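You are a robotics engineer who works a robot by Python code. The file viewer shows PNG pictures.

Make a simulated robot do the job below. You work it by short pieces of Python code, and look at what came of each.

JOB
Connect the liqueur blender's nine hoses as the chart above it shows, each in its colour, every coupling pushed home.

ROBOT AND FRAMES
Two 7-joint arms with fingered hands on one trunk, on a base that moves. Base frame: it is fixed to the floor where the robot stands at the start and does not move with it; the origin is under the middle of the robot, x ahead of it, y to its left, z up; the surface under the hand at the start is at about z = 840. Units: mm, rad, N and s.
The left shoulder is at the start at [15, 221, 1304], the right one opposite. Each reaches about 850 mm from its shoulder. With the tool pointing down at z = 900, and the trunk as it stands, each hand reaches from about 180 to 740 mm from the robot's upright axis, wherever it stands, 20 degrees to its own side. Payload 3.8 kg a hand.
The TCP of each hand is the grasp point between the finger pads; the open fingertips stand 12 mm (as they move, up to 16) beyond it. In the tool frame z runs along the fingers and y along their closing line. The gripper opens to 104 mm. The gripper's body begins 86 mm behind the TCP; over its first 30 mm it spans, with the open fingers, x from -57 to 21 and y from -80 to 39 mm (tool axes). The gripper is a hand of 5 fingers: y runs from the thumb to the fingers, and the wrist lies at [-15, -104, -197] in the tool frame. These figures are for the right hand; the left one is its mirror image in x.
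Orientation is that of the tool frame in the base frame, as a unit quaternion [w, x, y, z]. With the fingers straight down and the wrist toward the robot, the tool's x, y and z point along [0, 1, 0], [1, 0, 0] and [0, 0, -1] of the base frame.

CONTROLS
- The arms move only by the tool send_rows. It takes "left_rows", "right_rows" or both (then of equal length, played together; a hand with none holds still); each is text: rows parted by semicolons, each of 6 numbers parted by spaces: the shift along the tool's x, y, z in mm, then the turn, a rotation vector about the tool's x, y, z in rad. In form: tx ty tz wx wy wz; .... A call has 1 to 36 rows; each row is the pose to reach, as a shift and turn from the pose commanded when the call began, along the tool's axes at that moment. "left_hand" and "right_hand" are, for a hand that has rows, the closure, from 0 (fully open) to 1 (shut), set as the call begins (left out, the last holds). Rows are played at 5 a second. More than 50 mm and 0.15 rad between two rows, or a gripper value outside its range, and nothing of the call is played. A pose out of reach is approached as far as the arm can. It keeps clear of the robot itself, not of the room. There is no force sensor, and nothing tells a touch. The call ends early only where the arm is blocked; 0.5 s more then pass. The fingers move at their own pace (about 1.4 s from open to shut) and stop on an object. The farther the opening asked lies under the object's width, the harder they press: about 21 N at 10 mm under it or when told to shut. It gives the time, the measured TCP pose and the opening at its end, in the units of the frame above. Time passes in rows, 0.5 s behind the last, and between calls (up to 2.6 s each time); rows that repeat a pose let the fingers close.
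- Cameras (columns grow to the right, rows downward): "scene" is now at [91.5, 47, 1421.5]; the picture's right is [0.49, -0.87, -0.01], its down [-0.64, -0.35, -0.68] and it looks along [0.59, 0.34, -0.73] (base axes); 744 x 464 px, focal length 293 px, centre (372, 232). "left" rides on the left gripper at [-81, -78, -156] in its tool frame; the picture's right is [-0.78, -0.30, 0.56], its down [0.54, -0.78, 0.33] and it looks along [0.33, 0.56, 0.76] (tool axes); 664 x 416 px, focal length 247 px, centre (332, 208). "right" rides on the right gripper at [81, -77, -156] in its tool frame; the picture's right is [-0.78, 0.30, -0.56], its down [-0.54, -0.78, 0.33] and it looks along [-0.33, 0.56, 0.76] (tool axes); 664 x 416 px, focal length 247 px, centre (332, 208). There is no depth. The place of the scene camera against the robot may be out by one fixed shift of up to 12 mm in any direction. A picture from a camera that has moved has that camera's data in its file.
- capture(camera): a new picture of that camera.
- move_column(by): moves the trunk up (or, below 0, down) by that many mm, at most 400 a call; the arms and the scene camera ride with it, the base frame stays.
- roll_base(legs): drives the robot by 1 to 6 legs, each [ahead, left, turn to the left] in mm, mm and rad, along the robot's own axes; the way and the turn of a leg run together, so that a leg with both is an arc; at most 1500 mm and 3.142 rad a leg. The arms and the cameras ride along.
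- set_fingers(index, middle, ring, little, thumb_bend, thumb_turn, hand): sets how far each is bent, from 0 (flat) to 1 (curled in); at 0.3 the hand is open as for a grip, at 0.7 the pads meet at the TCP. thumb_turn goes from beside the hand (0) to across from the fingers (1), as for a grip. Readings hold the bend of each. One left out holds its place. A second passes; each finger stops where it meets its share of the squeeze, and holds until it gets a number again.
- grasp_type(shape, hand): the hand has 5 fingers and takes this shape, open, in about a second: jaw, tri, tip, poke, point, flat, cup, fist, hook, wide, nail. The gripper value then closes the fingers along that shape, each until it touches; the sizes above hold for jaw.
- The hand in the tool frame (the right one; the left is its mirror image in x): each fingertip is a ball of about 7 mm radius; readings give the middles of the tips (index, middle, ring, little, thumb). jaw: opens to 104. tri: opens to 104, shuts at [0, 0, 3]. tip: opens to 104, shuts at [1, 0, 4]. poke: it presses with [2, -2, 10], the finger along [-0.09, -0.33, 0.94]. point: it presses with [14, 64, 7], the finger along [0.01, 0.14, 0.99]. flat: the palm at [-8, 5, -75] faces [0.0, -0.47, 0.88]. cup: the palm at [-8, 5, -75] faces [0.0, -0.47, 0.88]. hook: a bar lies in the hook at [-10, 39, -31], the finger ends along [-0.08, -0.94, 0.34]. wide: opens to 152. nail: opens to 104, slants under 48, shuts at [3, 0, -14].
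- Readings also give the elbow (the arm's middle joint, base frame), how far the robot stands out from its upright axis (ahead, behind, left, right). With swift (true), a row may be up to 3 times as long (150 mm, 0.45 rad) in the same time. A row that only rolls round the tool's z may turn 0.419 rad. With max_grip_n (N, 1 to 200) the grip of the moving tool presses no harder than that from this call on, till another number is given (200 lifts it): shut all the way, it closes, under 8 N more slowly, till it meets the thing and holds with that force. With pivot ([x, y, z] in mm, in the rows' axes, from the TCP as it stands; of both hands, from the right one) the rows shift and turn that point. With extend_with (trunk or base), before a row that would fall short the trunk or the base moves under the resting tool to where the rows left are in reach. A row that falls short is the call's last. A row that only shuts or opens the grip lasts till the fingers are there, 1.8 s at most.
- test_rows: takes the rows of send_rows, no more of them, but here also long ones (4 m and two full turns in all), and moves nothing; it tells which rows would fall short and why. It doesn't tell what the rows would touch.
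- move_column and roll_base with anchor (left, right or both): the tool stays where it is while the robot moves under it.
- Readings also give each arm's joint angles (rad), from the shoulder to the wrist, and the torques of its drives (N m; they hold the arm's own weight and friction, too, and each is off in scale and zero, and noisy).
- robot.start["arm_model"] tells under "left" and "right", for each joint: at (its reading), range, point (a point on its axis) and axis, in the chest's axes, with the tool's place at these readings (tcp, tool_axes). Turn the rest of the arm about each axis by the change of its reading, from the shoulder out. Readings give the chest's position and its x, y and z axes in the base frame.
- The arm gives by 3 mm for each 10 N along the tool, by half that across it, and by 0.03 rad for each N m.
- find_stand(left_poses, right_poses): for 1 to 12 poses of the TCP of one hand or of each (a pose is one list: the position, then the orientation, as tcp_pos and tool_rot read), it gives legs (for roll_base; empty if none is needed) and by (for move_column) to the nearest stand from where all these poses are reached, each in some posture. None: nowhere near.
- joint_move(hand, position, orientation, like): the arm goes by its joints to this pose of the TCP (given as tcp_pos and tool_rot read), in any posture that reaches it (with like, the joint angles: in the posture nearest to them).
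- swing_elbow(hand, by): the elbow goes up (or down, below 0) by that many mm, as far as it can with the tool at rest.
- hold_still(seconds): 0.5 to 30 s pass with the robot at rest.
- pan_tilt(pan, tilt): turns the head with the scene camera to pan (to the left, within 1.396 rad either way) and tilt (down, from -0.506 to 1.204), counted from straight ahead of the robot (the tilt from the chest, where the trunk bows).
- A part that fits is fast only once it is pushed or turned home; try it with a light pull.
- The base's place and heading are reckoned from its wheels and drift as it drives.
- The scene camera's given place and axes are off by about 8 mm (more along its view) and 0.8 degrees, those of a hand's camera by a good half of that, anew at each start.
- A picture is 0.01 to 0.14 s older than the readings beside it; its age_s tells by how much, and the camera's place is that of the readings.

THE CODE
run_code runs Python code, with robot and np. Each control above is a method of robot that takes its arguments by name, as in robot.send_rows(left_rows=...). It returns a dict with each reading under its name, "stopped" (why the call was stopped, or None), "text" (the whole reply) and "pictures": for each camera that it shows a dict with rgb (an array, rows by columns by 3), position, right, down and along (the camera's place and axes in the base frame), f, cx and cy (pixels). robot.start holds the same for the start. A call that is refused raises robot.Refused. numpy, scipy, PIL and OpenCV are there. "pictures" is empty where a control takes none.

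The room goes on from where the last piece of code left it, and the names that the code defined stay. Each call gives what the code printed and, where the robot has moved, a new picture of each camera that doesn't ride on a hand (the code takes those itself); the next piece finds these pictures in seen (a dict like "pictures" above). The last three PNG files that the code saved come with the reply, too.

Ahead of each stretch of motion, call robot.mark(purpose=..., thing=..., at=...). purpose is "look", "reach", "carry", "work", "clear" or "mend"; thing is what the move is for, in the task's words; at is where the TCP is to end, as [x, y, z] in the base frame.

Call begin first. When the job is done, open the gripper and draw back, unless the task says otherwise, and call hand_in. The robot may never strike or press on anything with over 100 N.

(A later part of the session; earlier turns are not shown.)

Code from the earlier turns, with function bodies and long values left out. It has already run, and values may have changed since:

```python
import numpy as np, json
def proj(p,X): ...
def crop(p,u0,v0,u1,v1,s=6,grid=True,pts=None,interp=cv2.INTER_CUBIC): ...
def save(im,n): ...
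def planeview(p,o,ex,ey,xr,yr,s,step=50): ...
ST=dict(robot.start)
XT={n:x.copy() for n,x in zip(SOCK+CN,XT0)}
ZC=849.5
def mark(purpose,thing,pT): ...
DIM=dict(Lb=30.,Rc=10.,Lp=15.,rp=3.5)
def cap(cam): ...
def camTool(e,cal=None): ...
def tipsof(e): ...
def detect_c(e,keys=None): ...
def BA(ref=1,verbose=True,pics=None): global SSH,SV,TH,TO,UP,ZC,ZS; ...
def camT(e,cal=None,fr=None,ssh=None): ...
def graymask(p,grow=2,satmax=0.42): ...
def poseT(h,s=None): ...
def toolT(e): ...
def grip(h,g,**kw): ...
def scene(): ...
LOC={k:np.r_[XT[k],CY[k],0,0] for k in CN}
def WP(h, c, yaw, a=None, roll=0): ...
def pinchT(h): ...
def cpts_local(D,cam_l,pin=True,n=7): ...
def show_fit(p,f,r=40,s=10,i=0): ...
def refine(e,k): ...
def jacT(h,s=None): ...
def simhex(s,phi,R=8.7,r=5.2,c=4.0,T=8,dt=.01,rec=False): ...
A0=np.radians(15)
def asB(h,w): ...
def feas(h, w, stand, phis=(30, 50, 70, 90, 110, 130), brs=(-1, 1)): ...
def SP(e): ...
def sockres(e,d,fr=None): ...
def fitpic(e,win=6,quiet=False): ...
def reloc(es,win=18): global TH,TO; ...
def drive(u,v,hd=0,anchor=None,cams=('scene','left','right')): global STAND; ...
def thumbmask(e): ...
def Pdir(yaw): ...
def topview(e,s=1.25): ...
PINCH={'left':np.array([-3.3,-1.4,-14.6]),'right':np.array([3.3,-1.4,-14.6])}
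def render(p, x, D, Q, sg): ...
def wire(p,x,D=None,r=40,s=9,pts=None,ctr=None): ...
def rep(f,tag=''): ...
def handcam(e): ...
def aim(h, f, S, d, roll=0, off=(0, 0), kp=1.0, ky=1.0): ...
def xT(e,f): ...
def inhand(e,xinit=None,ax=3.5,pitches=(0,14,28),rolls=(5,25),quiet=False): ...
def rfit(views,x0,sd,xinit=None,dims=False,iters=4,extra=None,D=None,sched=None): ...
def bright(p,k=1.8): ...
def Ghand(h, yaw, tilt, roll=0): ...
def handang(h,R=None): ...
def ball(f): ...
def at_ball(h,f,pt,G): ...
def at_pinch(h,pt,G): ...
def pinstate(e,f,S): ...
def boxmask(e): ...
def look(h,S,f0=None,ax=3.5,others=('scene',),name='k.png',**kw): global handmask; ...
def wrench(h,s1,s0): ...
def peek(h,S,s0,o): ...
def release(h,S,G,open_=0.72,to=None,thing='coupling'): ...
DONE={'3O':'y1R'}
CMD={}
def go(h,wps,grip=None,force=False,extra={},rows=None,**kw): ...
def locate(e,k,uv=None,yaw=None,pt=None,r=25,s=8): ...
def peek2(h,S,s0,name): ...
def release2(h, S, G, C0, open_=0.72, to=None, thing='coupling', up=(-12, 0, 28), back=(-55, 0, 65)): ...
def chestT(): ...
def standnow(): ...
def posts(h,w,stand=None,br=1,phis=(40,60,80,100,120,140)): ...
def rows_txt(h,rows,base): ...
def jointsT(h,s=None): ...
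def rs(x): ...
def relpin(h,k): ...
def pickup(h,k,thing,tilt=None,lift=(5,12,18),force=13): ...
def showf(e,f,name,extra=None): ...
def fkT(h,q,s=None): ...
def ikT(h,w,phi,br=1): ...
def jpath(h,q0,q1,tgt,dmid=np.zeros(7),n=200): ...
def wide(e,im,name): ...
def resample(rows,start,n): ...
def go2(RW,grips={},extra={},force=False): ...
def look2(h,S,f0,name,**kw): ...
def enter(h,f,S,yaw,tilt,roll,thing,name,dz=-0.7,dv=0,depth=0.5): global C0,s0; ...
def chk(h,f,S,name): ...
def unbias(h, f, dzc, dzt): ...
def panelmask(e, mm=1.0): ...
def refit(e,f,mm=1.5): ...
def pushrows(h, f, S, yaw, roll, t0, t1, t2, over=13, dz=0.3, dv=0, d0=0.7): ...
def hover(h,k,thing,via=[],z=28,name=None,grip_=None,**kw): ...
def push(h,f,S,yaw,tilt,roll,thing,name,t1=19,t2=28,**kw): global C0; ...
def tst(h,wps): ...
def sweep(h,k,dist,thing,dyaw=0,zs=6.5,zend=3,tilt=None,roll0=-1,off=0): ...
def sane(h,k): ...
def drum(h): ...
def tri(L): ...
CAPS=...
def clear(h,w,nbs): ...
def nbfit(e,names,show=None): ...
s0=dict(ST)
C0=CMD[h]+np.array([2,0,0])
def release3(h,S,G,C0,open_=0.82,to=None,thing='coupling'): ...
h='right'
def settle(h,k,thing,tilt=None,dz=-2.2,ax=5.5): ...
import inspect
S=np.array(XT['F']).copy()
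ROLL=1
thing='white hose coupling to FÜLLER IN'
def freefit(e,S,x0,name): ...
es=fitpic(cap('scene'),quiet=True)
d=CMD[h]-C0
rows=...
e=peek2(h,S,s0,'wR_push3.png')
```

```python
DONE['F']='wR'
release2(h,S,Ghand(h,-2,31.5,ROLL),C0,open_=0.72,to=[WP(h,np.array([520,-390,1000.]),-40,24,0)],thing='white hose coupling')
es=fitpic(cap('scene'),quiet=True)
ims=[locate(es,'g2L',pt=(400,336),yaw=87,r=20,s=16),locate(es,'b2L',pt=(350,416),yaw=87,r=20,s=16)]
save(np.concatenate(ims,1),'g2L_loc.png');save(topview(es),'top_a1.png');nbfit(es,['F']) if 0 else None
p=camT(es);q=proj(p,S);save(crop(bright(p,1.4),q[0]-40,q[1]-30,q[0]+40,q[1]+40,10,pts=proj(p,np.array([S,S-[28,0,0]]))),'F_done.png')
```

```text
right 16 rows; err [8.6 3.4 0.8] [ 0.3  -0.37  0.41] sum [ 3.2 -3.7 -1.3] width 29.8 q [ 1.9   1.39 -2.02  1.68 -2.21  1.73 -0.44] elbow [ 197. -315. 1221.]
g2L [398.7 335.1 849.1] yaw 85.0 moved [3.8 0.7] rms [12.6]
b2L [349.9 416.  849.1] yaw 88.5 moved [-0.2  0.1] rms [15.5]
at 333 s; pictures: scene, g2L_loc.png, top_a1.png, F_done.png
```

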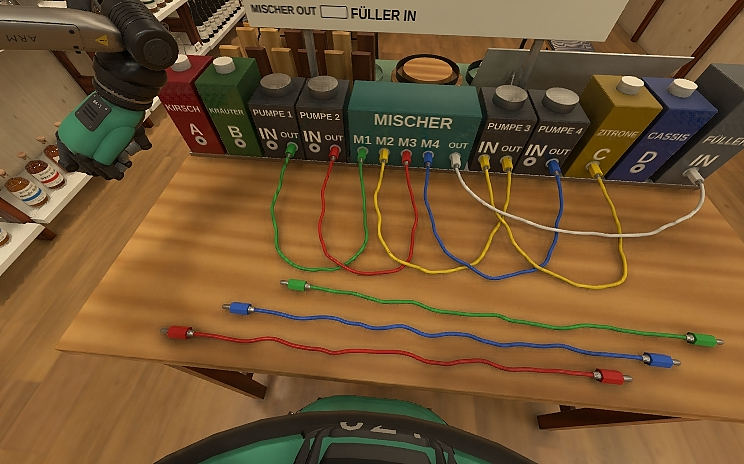

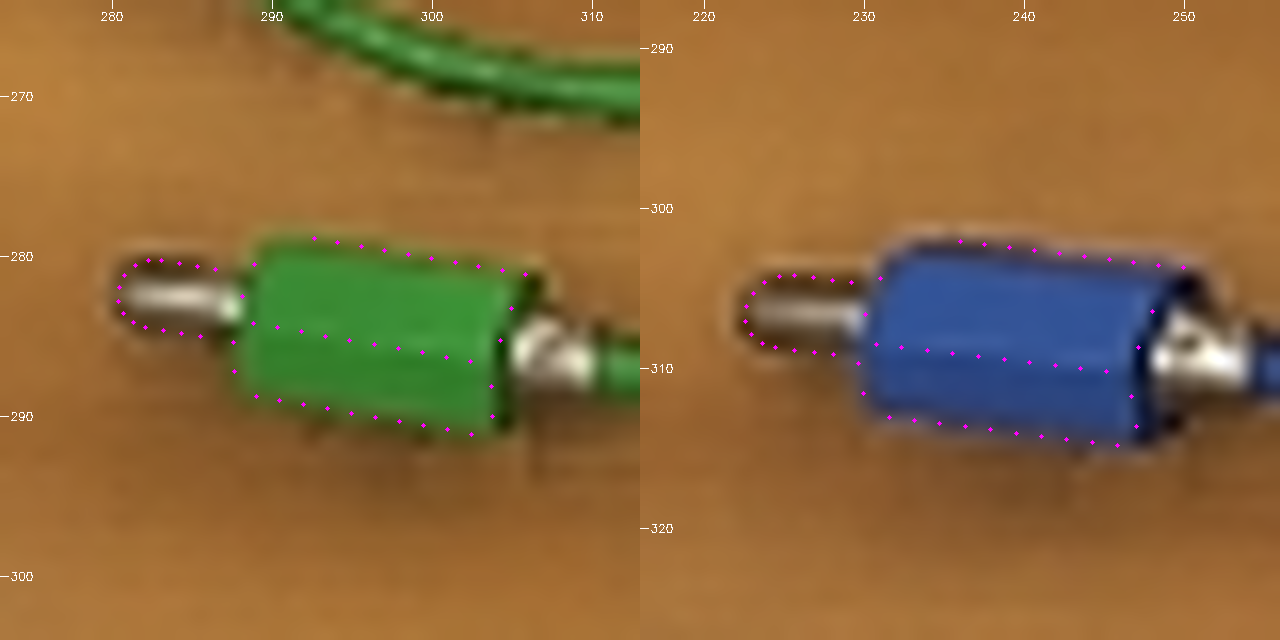

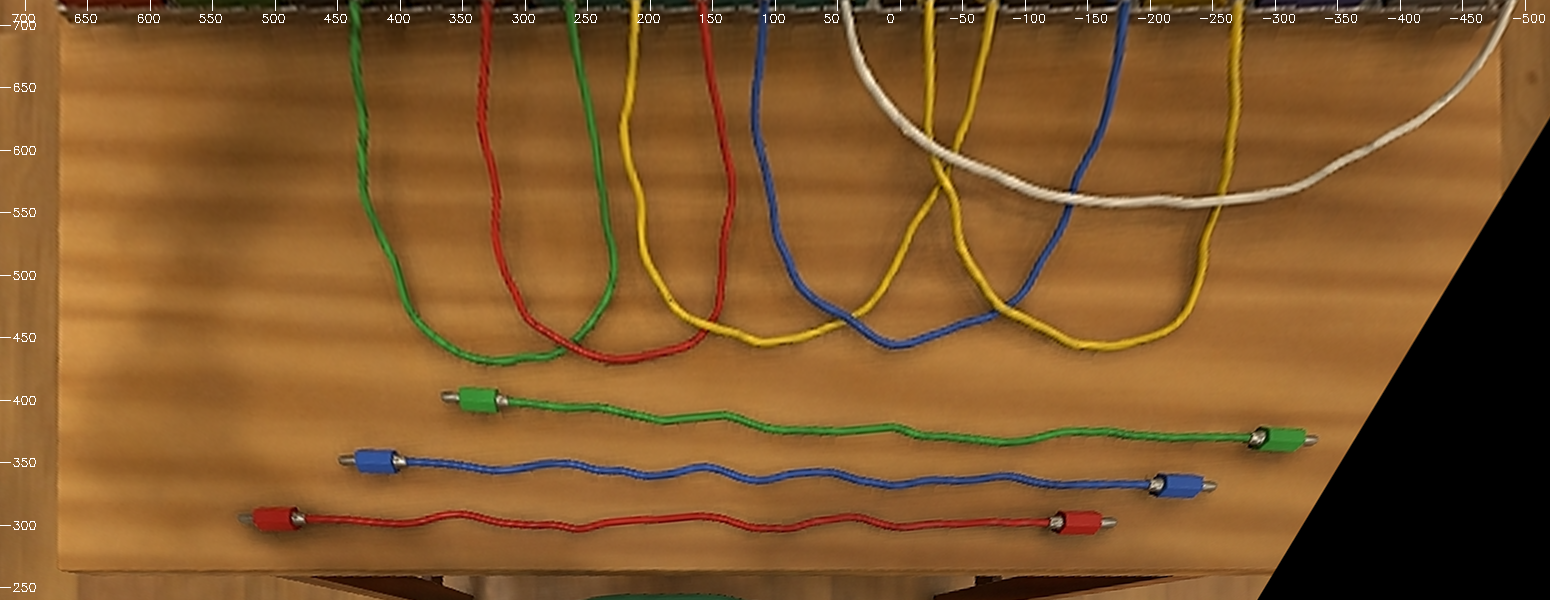

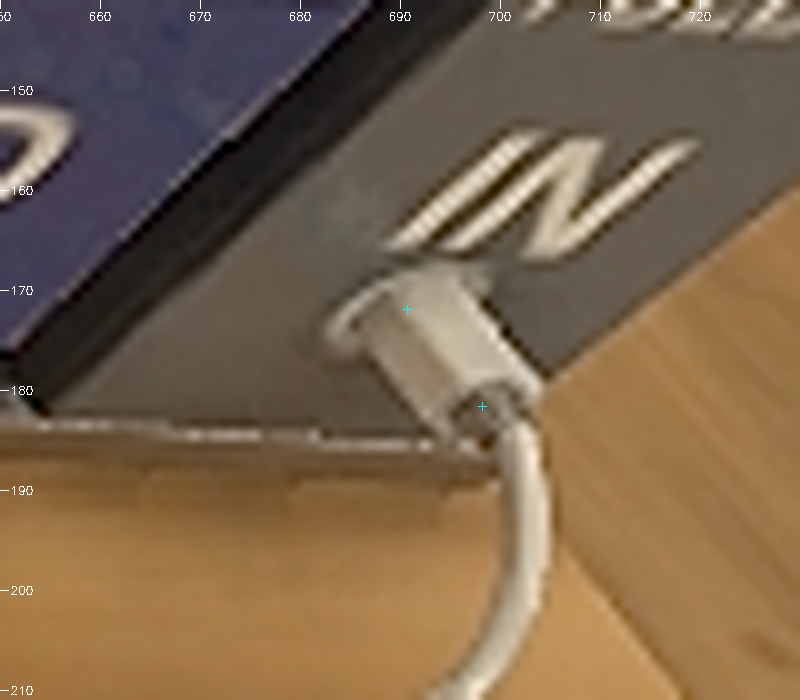

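```python
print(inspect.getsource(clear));
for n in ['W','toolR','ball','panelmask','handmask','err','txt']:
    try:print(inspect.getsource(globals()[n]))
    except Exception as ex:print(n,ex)
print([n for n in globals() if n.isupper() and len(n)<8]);print(PINCH,np.degrees(A0),pinchT('left'),handang('left'))
```

```text
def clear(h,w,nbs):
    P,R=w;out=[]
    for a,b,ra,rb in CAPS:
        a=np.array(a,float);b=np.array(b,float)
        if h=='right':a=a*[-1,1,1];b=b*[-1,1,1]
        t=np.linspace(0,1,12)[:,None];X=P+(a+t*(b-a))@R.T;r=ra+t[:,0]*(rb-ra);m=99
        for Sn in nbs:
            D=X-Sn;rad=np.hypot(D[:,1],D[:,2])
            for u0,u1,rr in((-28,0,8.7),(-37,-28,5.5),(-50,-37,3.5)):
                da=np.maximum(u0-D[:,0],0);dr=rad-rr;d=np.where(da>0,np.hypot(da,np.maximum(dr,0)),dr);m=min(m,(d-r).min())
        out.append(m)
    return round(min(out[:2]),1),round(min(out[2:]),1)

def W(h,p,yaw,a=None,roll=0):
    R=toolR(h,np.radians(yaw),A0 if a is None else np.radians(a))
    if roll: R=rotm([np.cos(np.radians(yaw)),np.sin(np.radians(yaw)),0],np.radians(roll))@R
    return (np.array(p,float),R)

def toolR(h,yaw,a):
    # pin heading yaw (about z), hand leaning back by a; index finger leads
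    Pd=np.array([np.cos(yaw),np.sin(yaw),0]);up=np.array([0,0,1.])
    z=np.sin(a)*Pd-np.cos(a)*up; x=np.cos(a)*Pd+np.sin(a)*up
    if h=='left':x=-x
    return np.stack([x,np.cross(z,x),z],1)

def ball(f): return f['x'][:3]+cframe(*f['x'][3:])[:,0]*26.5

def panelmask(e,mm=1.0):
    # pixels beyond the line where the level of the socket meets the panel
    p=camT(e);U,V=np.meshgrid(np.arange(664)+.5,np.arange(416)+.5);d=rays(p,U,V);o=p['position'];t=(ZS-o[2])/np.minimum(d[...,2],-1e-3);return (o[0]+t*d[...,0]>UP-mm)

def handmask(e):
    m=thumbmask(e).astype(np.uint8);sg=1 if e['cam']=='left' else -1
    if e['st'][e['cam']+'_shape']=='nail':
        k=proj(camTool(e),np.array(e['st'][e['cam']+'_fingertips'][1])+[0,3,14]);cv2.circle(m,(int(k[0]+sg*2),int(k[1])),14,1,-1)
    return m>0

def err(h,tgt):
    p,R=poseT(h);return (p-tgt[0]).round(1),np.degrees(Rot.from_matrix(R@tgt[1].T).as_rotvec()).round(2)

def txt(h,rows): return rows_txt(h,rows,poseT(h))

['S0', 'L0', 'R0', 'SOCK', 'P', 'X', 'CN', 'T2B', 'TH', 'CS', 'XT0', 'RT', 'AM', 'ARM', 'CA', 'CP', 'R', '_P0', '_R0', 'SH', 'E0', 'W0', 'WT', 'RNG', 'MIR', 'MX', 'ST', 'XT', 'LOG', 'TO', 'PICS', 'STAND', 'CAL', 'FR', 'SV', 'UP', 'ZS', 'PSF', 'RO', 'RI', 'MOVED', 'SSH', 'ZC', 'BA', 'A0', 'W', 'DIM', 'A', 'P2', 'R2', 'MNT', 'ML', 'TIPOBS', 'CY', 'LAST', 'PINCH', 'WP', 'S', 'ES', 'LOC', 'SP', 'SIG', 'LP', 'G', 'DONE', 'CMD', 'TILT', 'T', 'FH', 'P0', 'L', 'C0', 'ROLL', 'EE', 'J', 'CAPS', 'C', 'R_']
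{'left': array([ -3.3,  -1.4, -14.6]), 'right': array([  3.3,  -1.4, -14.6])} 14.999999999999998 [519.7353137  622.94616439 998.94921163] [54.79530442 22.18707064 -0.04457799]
at 333 s; pictures: none, as the robot has not moved
```

```python
print(CAPS)
h='left';k='g2L'
for ro in(-8,-1,6):
    P,R=WP(h,np.array([0,0,ZC-2.2-841.05]),0,22,ro);print('roll',ro)
    for a,b,ra,rb in CAPS:
        print('   ',(P+R@np.array(a,float)).round(1),ra,(P+R@np.array(b,float)).round(1),rb)
print(ST['left_fingertips'],ST['left_width'])
```

```text
[((-3.0, -16, -15), (-1.6, -37.3, -20.6), 7, 8), ((-1.6, -37.3, -20.6), (3, -44, -48), 8, 9), ((-3.3, 12, -13.5), (-2.2, 25.5, -18.6), 7, 7), ((-2.2, 25.5, -18.6), (-2.8, 42, -33.8), 7, 7.5), ((-2.8, 42, -33.8), (-3, 36, -70), 8, 9)]
roll -8
    [ -0.4 -14.5   4.1] 7 [ -3.8 -36.2   5.7] 8
    [ -3.8 -36.2   5.7] 8 [-18.4 -46.2  28.2] 9
    [ 0.4 13.4  6.7] 7 [-2.5 26.2 12.8] 7
    [-2.5 26.2 12.8] 7 [-7.7 40.5 29.3] 7.5
    [-7.7 40.5 29.3] 8 [-21.   29.9  61.8] 9
roll -1
    [ -0.4 -14.6   5.8] 7 [ -3.8 -36.   10.1] 8
    [ -3.8 -36.   10.1] 8 [-18.4 -43.1  33.7] 9
    [ 0.4 13.4  5. ] 7 [-2.5 26.8  9.6] 7
    [-2.5 26.8  9.6] 7 [-7.7 43.1 24.2] 7.5
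    [-7.7 43.1 24.2] 8 [-21.   36.5  57.7] 9
roll 6
    [ -0.4 -14.5   7.6] 7 [ -3.8 -35.2  14.5] 8
    [ -3.8 -35.2  14.5] 8 [-18.4 -39.4  38.7] 9
    [ 0.4 13.2  3.4] 7 [-2.5 27.1  6.3] 7
    [-2.5 27.1  6.3] 7 [-7.7 45.  18.8] 7.5
    [-7.7 45.  18.8] 8 [-21.   42.6  52.9] 9
[[-2.2, 22.4, -13.9], [8.5, -4.5, -46.8], [24.4, -7.6, -54.4], [35.9, -8.4, -61.5], [-2.5, -23.4, -14.7]] 29.7
at 333 s; pictures: none, as the robot has not moved
```

```python
thing='green hose coupling'
e=hover(h,k,thing,name='g2L_hover.png',grip_=0.72,extra=dict(max_grip_n=5))
save(planeview(camT(e),[0,0,ZC-5],[0,1,0],[1,0,0],(430,230),(480,310),4),'g2L_top.png')
```

```text
left 12 rows; err [1.7 3.2 2.1] [-0.02 -0.28 -0.31] sum [-16.7  20.    4.8] width 29.7 q [ 1.6   0.44 -2.03  1.69 -1.2   1.69  1.23] elbow [ 385.  511. 1193.]
g2L [400.4 334.9 849.1] yaw 85.5 moved [ 1.7 -0.3] rms [13.1]
coupling from pinch: ahead 0.3 left -0.1 up -29.7; yaw diff 0.8
at 336 s; pictures: scene, g2L_hover.png, g2L_top.png
```

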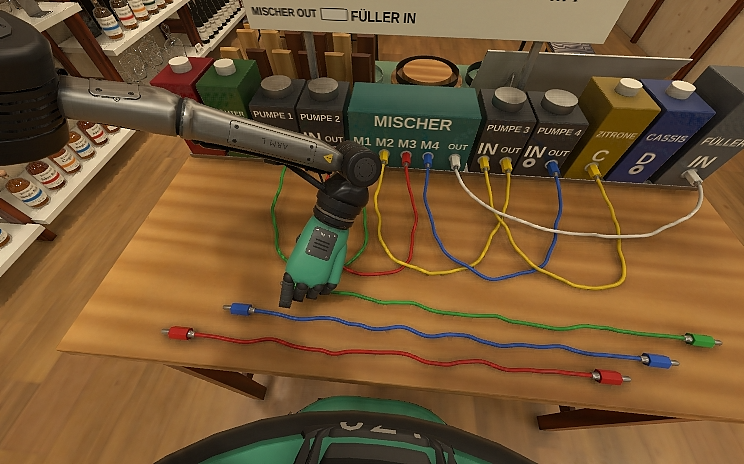

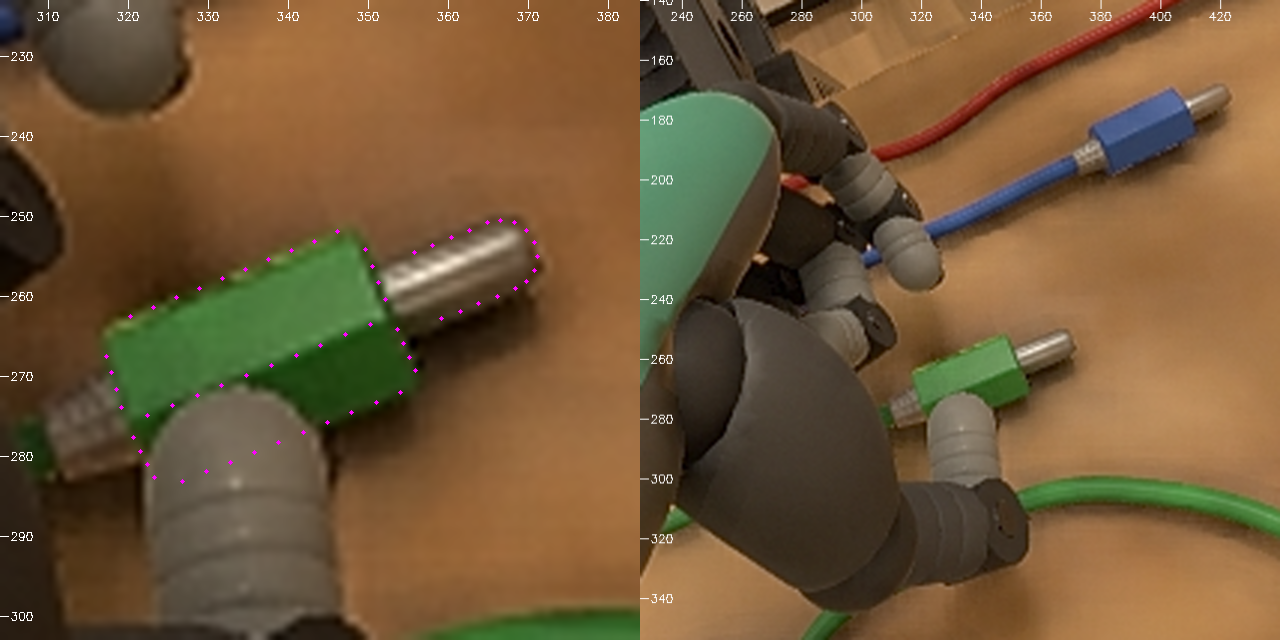

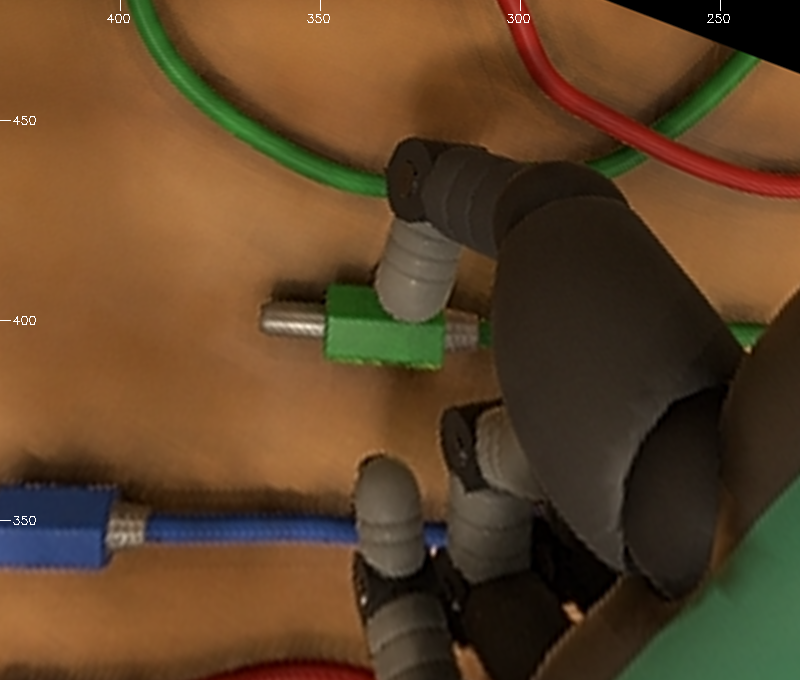

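```python
e,im=sweep(h,k,-14,thing,0);wide(e,im,'g2L_sweep.png');print(sane(h,k))
```

```text
left 11 rows; err [-0.1 -3.6 -0.7] [-0.22  0.21 -0.06] sum [-16.8  16.4   4.1] width 29.7 q [ 1.57  0.4  -2.07  1.67 -1.2   1.63  1.24] elbow [ 388.  500. 1181.]
g2L [386.4 335.4 849.1] yaw 90.6 moved [-14.    0.5] rms [10.5]
coupling from pinch: ahead 7.9 left 0.7 up -1.7; yaw diff 5.1
True
at 339 s; pictures: scene, g2L_sweep.png
```

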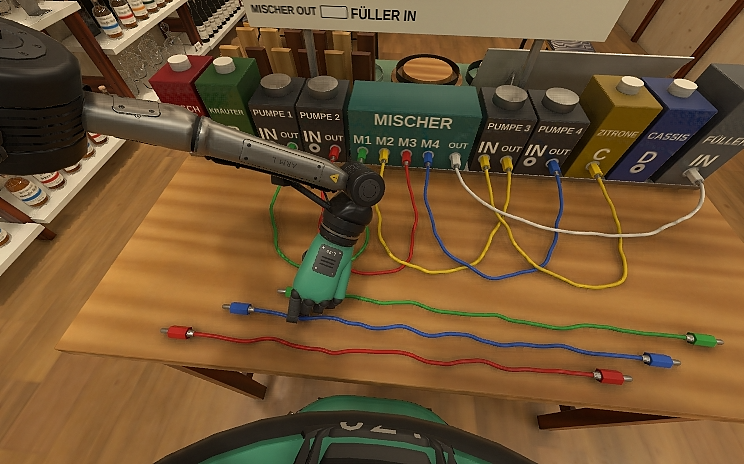

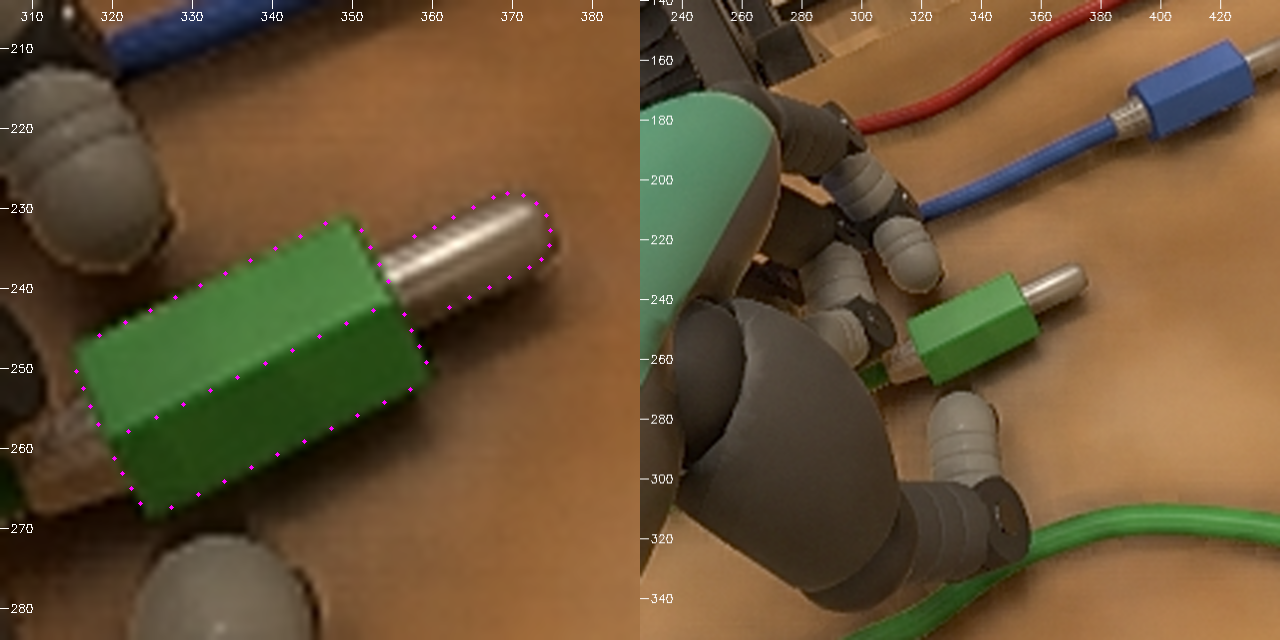

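```python
if settle(h,k,thing,ax=5.5):
    e,f=pickup(h,k,thing); showf(e,f,'g2L_pick.png')
else: print('not centred')
```

```text
left 3 rows; err [-0.2 -1.2  3.4] [-0.13 -0.27 -0.13] sum [-17.   15.2   7.5] width 29.1 q [ 1.56  0.43 -2.06  1.66 -1.18  1.6   1.28] elbow [ 384.  511. 1176.]
coupling from pinch: ahead 6.7 left -0.3 up -1.2; yaw diff 0.1
width 14.9 tips [-3.3, 14.1, -13.6] [-2.0, -15.6, -15.0] [0.73, 0.96, 0.98, 0.99, 0.5, 1.0]
left 3 rows; err [ 1.6 -0.8  0.5] [ 0.08 -0.42 -0.  ] sum [-15.4  14.4   8. ] width 12.9 q [ 1.59  0.45 -2.05  1.7  -1.16  1.63  1.3 ] elbow [ 384.  515. 1186.]
 lifted: width 12.9 [-3.6, 13.1, -13.3] [-1.9, -16.5, -14.1]
   starts: [(12.6, -3, 73), (12.8, -3, 13), (12.8, -3, 13), (12.8, -3, 13), (12.8, -3, 13), (21.3, -3, 52)]
hand tip [35.5  0.2 -3.4] [ 5.5  0.6 -1.7] ypr [-0.7 -3.3 72.5] sd [0.1 0.2 0.4] [0.3 0.6 0.4] rms [12.6]
at 343 s; pictures: scene, g2L_pick.png
```

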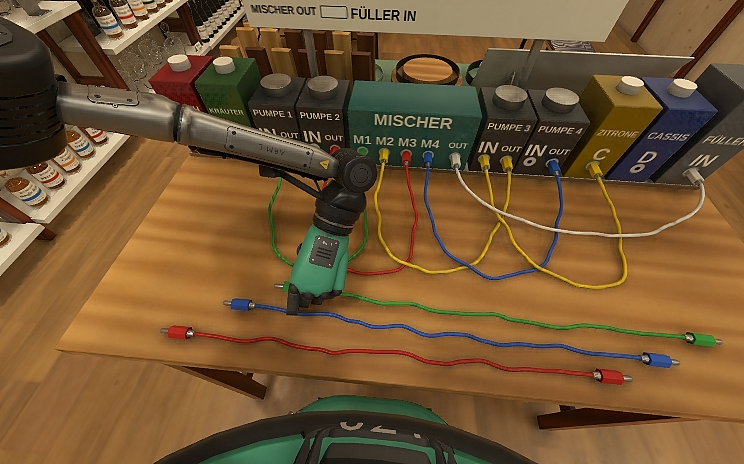

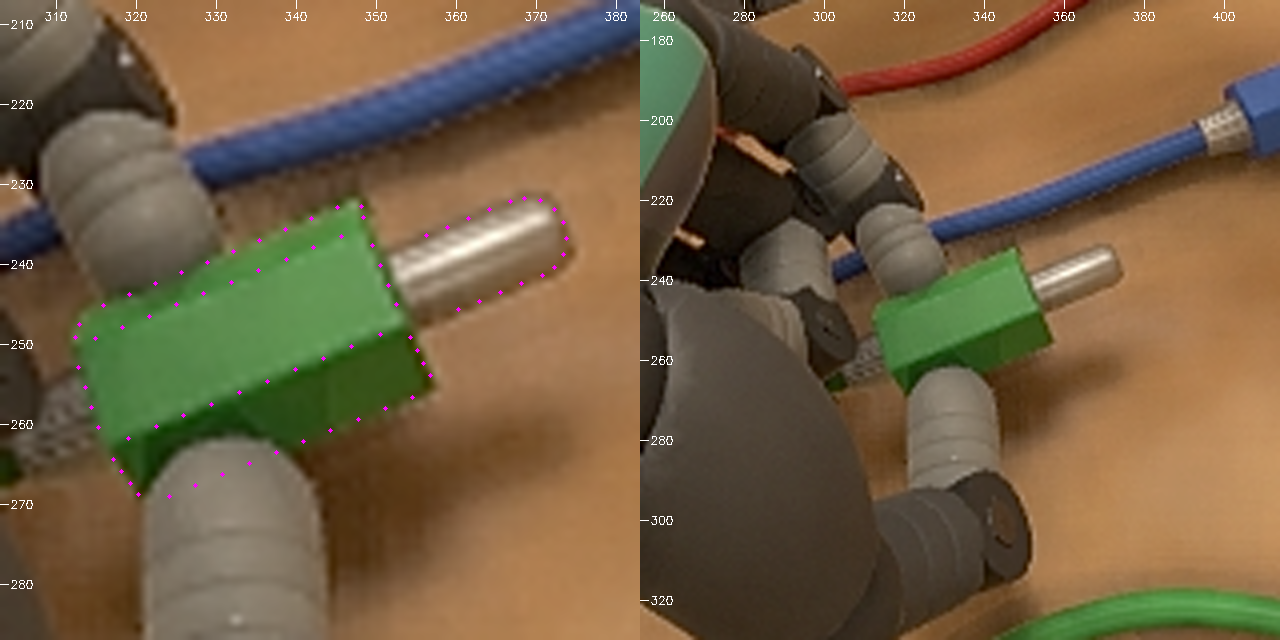

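```python
grip(h,1.0,max_grip_n=15);e=cap(h);f=inhand(e,f['x'],pitches=(-7,3),rolls=(5,25));showf(e,f,'g2L_firm.png')
S=XT['B'].copy();f['x'][4]=0
for tl in (20,24,28):
    P,R=at_ball(h,f,S+[13,0,0],Ghand(h,0,tl,1));print(tl,'cam',(P+R@[-81,-78,-156]).round(),'wrist',(P+R@[15,-104,-197]).round())
```

```text
width 11.8 tips [-2.9, 12.0, -13.6] [-3.2, -14.8, -15.0] [0.74, 1.0, 1.0, 1.0, 0.5, 1.0]
   starts: [(12.3, -3, 72), (12.6, -3, 12), (12.6, -3, 12), (12.6, -3, 12), (12.6, -3, 12)]
hand tip [35.8  0.2 -2.7] [ 5.8  0.4 -1.2] ypr [-0.4 -3.  72. ] sd [0.1 0.2 0.3] [0.3 0.6 0.4] rms [12.4] 
20 cam [ 710.  456. 1048.] wrist [ 606.  430. 1054.]
24 cam [ 699.  456. 1047.] wrist [ 595.  430. 1046.]
28 cam [ 688.  456. 1046.] wrist [ 584.  430. 1037.]
at 343 s; pictures: scene, g2L_firm.png
```

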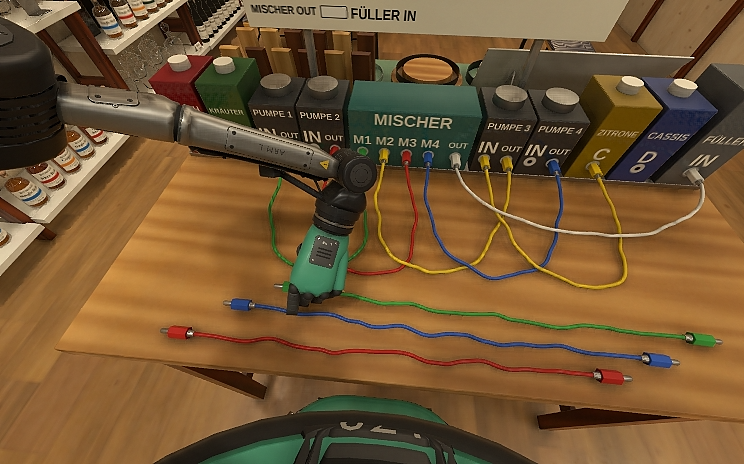

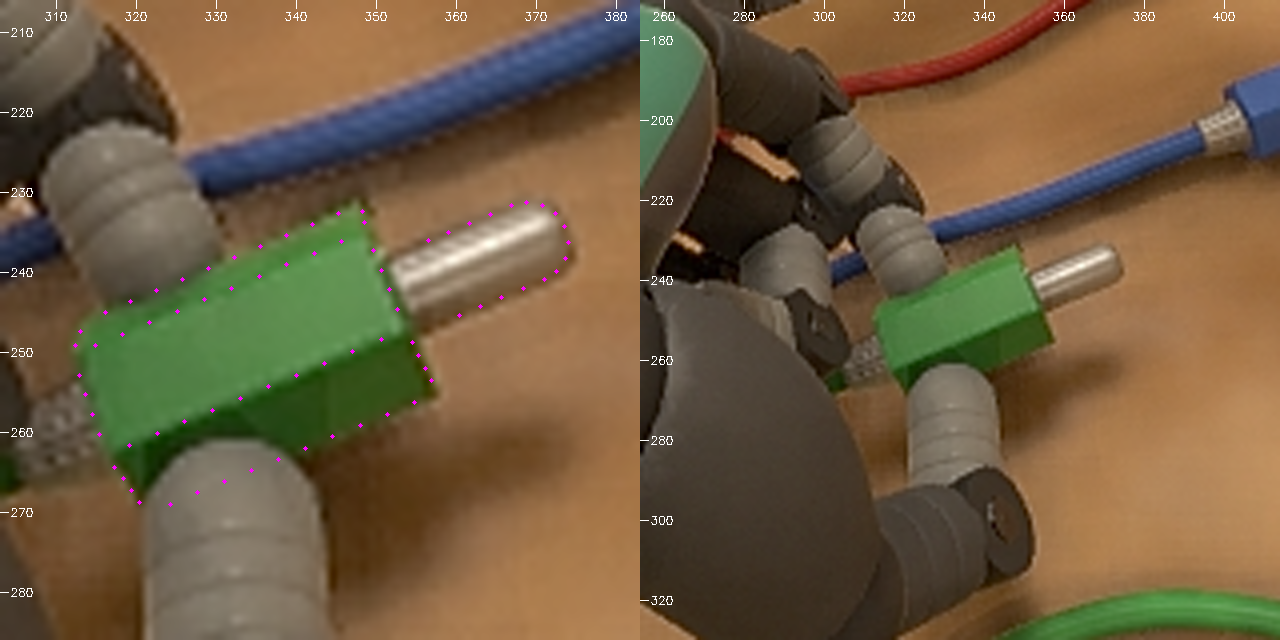

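```python
ROLL=1;G=Ghand(h,0,22,ROLL);thing='green hose coupling to B'
mark('carry',thing,S+[-45,0,0])
go(h,[WP(h,np.array([395,400,895.]),86,22,0),WP(h,np.array([425,645,915.]),68,22,0),WP(h,np.array([545,615,925.]),25,22,0),at_ball(h,f,S+[-45,8,12],Ghand(h,3,22,ROLL)),at_ball(h,f,S+[-17,0,1],G)],vmax=34,acc=10,blend=45,endslow=(10,6))
f=look2(h,S,f,'g2L_look.png')
```

```text
left 24 rows; err [-0.6  1.7 -0.2] [ 0.25 -0.33  0.28] sum [-16.   16.1   7.8] width 10.7 q [ 1.71  0.78 -2.13  1.54 -2.23  1.35 -0.43] elbow [ 335.  599. 1209.]
  left sockets ['B', '1I'] rms 0.01 dp [ 0.3 -0.5  0.1] [ 0.4  0.2 -0. ]
hand tip [35.9  1.6 -1.4] [ 5.9  1.  -1.8] ypr [ 1.3  0.9 79. ] sd [0.1 0.2 0.3] [0.2 0.4 0.7] rms [16.8] 
  tip-socket [-13.6   3.2   0.4] pin yaw,pitch [1.7 8.2] pinch-socket [-49.4   1.5  -2.2] hand [ 0.3 22.3  0.7]
at 349 s; pictures: scene, g2L_look.png
```

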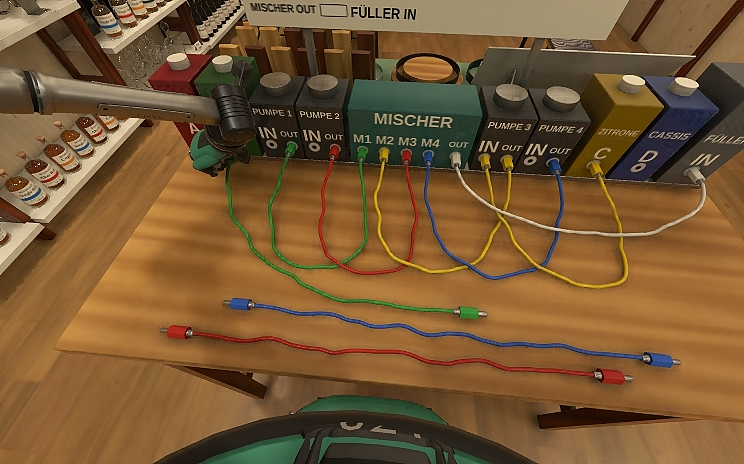

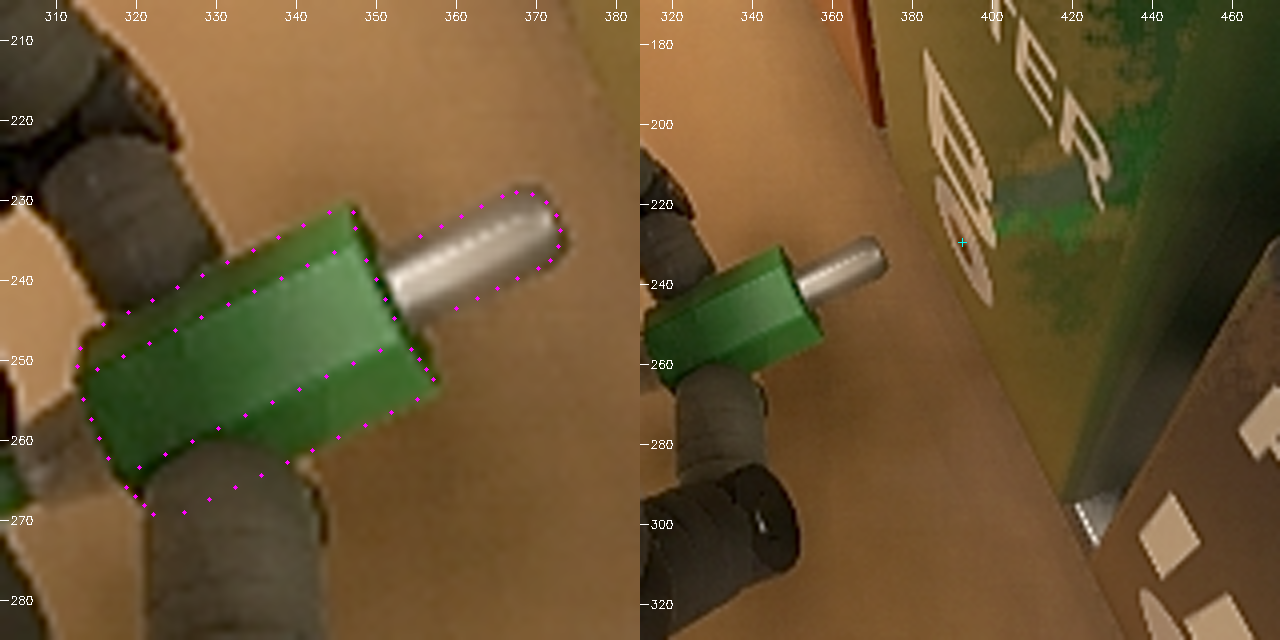

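```python
e=enter(h,f,S,-1.3,21,ROLL,thing,'g2L_enter.png',dz=0.2,depth=1.2)
```

```text
left 5 rows; err [-1.5  0.4  0. ] [0.14 0.19 0.05] sum [-17.5  16.5   7.8] width 10.7 q [ 1.7   0.74 -2.11  1.45 -2.19  1.32 -0.52] elbow [ 345.  592. 1208.]
  tip-socket [ 3. -0.  0.] pin yaw,pitch [0.2 6.7] pinch-socket [-32.9  -0.9  -1.8] hand [-1.2 20.8  0.9]
[1.6 0.  0.8] [-2.5, 11.8, -12.6] [-3.2, -13.9, -14.7]
at 350 s; pictures: scene, g2L_enter.png
```

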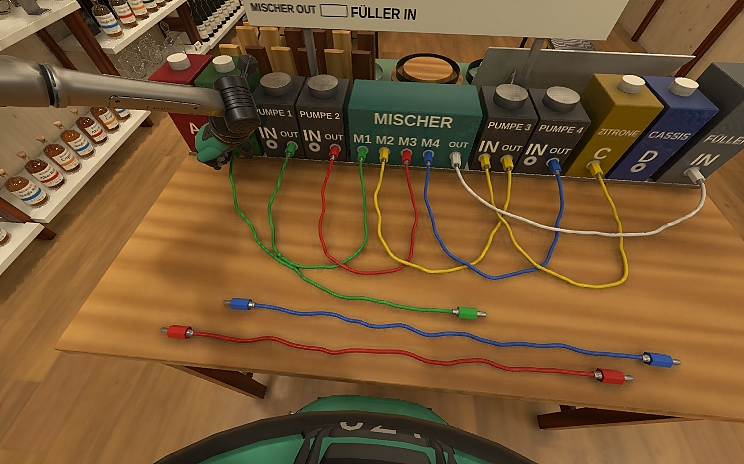

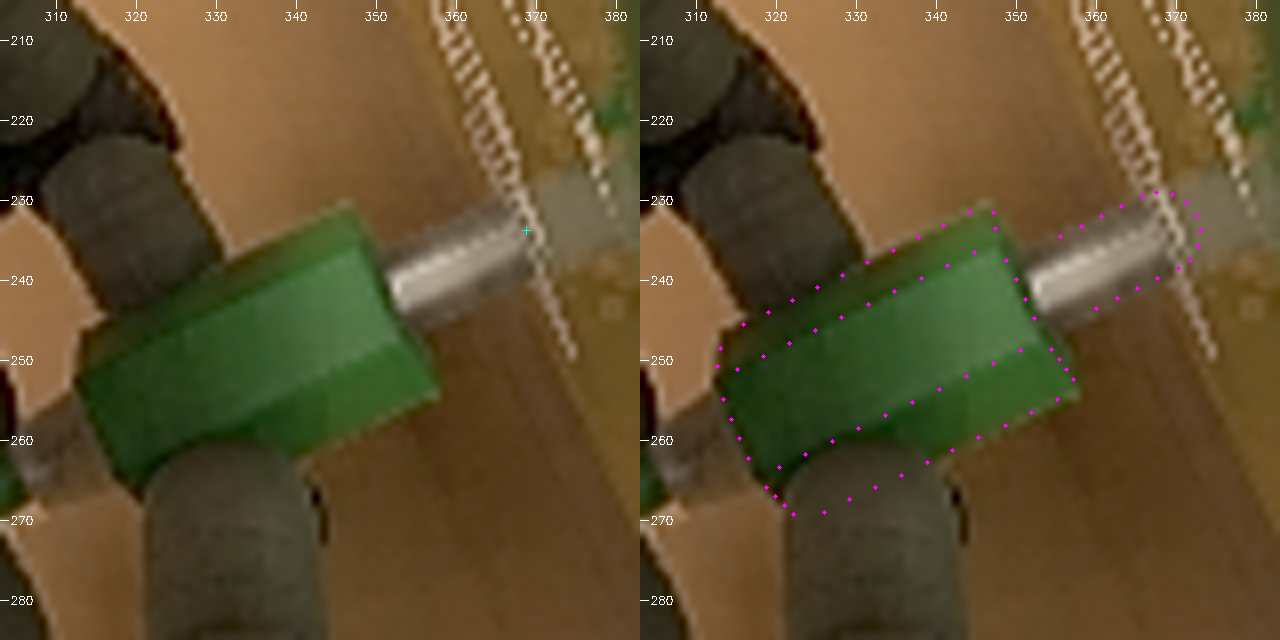

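```python
e=push(h,f,S,-1.0,21,ROLL,thing,'g2L_push.png',t1=19,t2=28,dz=0.6,dv=-0.7,d0=0.3)
```

```text
left 9 rows; err [-8.7  1.4 -0. ] [-0.03  0.4  -0.  ] sum [-26.2  17.9   7.8] width 10.6 q [ 1.67  0.72 -2.11  1.43 -2.28  1.27 -0.42] elbow [ 343.  586. 1201.]
pinch-socket [-15.6  -1.    1.6] force [20.6  2.8  2.1] w 10.6 [-4.7, 11.7, -12.9] [1.7, -12.9, -15.6]
at 352 s; pictures: scene, g2L_push.png
```

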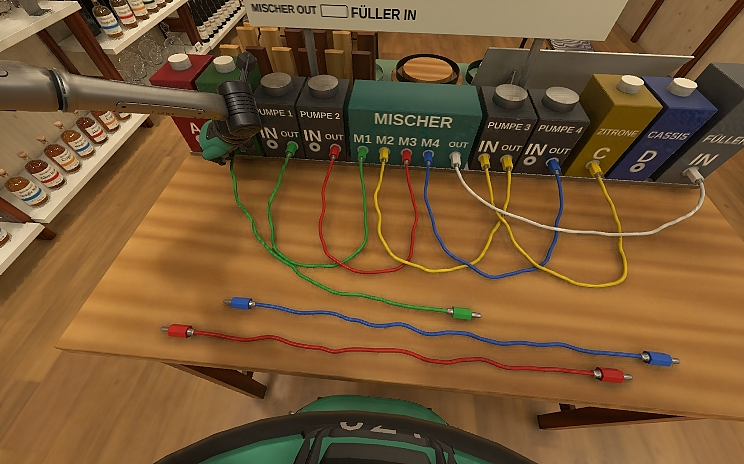

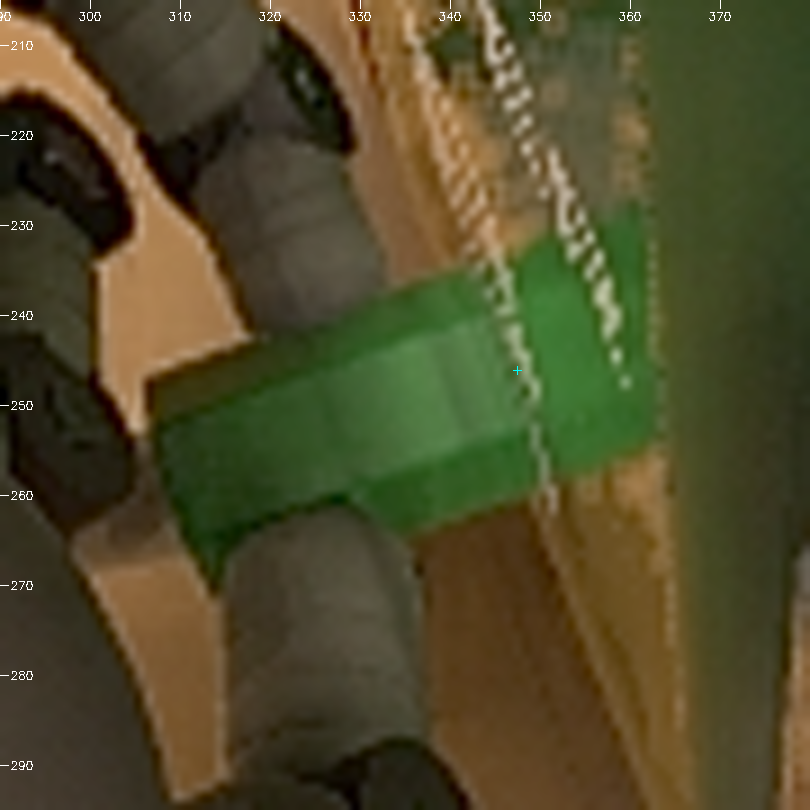

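```python
DONE['B']='g2L'
es=fitpic(cap('scene'),quiet=True)
im=locate(es,'g2R',uv=(463,314),yaw=-88,r=20,s=16);save(im,'g2R_loc.png');save(topview(es),'top_a2.png')
c=LOC['g2R'][:3];yw=np.degrees(LOC['g2R'][3])
for dy in(0,10,20): print(dy,feas('left',WP('left',c-5.5*Pdir(yw+dy),yw+dy,22,-1),standnow()))
posts('left',WP('left',c-5.5*Pdir(yw),yw,22,-1))
```

```text
g2R [372.8  63.1 849.1] yaw -92.8 moved [  5.2 360.8] rms [13.5]
0 {-1: 'm0.35 phi30 q2=0.33 d345', 1: 'm0.19 phi130 q2=-0.12 d345'}
10 {-1: 'm0.38 phi30 q2=0.28 d352', 1: 'm0.20 phi110 q2=-0.00 d352'}
20 {-1: 'm0.34 phi90 q2=0.07 d364', 1: 'm0.31 phi110 q2=-0.09 d364'}
   40 (array([ 0.53,  0.37, -1.39,  2.16,  3.03,  1.42, -1.58]), 'm-0.17', 'd345', array([243., 481., 947.]))
   60 (array([ 0.88,  0.38, -1.66,  2.16, -3.1 ,  1.43, -1.28]), 'm-0.24', 'd345', array([ 315.,  485., 1000.]))
   80 (array([ 1.21,  0.32, -1.91,  2.16, -2.95,  1.4 , -0.99]), 'm-0.09', 'd345', array([ 371.,  468., 1067.]))
   100 (array([ 1.51,  0.18, -2.12,  2.16, -2.82,  1.33, -0.7 ]), 'm0.04', 'd345', array([ 404.,  430., 1142.]))
   120 (array([ 1.77, -0.01, -2.28,  2.16, -2.71,  1.22, -0.42]), 'm0.15', 'd345', array([ 409.,  378., 1214.]))
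   140 (array([ 2.01, -0.23, -2.38,  2.16, -2.63,  1.09, -0.13]), 'm0.17', 'd345', array([ 387.,  316., 1275.]))
at 352 s; pictures: g2R_loc.png, top_a2.png
```

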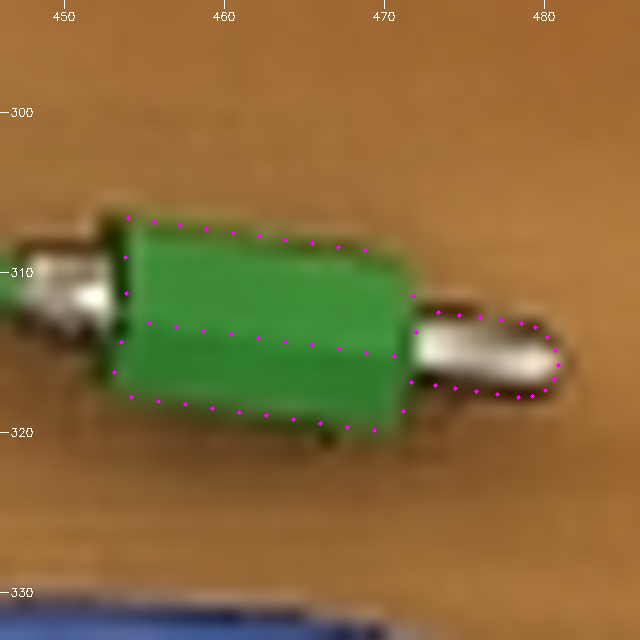

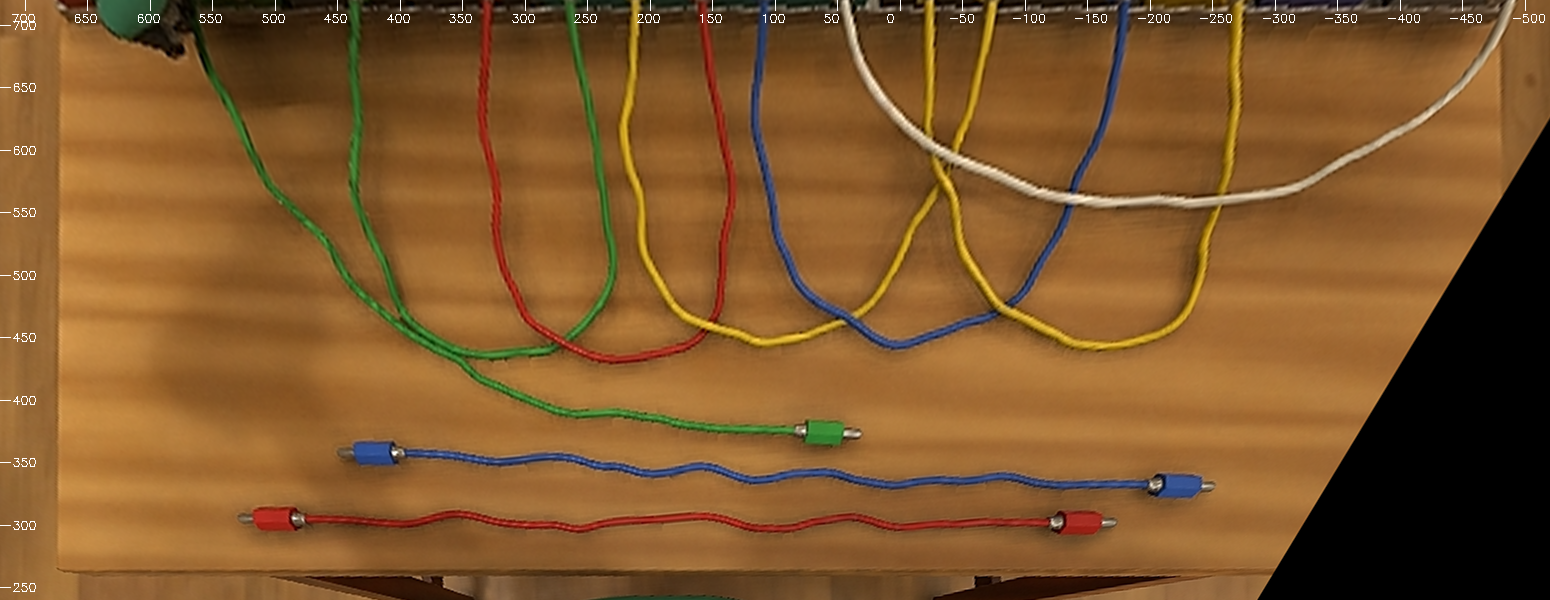

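```python
k='g2R';thing='green hose coupling'
c=LOC[k][:3].copy();yw=np.degrees(LOC[k][3]);pk=c-3.5*Pdir(yw)
release2(h,S,Ghand(h,-1,28,ROLL),C0,open_=0.72,to=[WP(h,np.array([560,400,972.]),-22,24,0)],thing='green hose coupling')
e=hover(h,k,thing,via=[WP(h,np.array([430,160,955.]),-68,22,0)],name='g2R_hover.png',grip_=0.72,extra=dict(max_grip_n=5))
save(planeview(camT(e),[0,0,ZC-5],[0,1,0],[1,0,0],(170,-30),(480,310),4),'g2R_top.png')
```

```text
left 15 rows; err [ 8.4 -0.9 -1.1] [-0.08 -0.42 -0.12] sum [-17.8  17.    6.7] width 29.2 q [ 1.93  0.87 -2.14  2.18 -2.32  1.52 -0.4 ] elbow [ 310.  619. 1253.]
left 14 rows; err [1.8 0.4 0.6] [ 0.01  0.04 -0.05] sum [-16.   17.4   7.3] width 29.2 q [ 1.66  0.08 -2.16  2.16 -2.71  1.26 -0.59] elbow [ 403.  413. 1202.]
g2R [373.2  63.5 849.1] yaw -93.0 moved [0.4 0.5] rms [12.]
coupling from pinch: ahead 3.1 left -1.3 up -27.8; yaw diff -0.1
at 359 s; pictures: scene, g2R_hover.png, g2R_top.png
```

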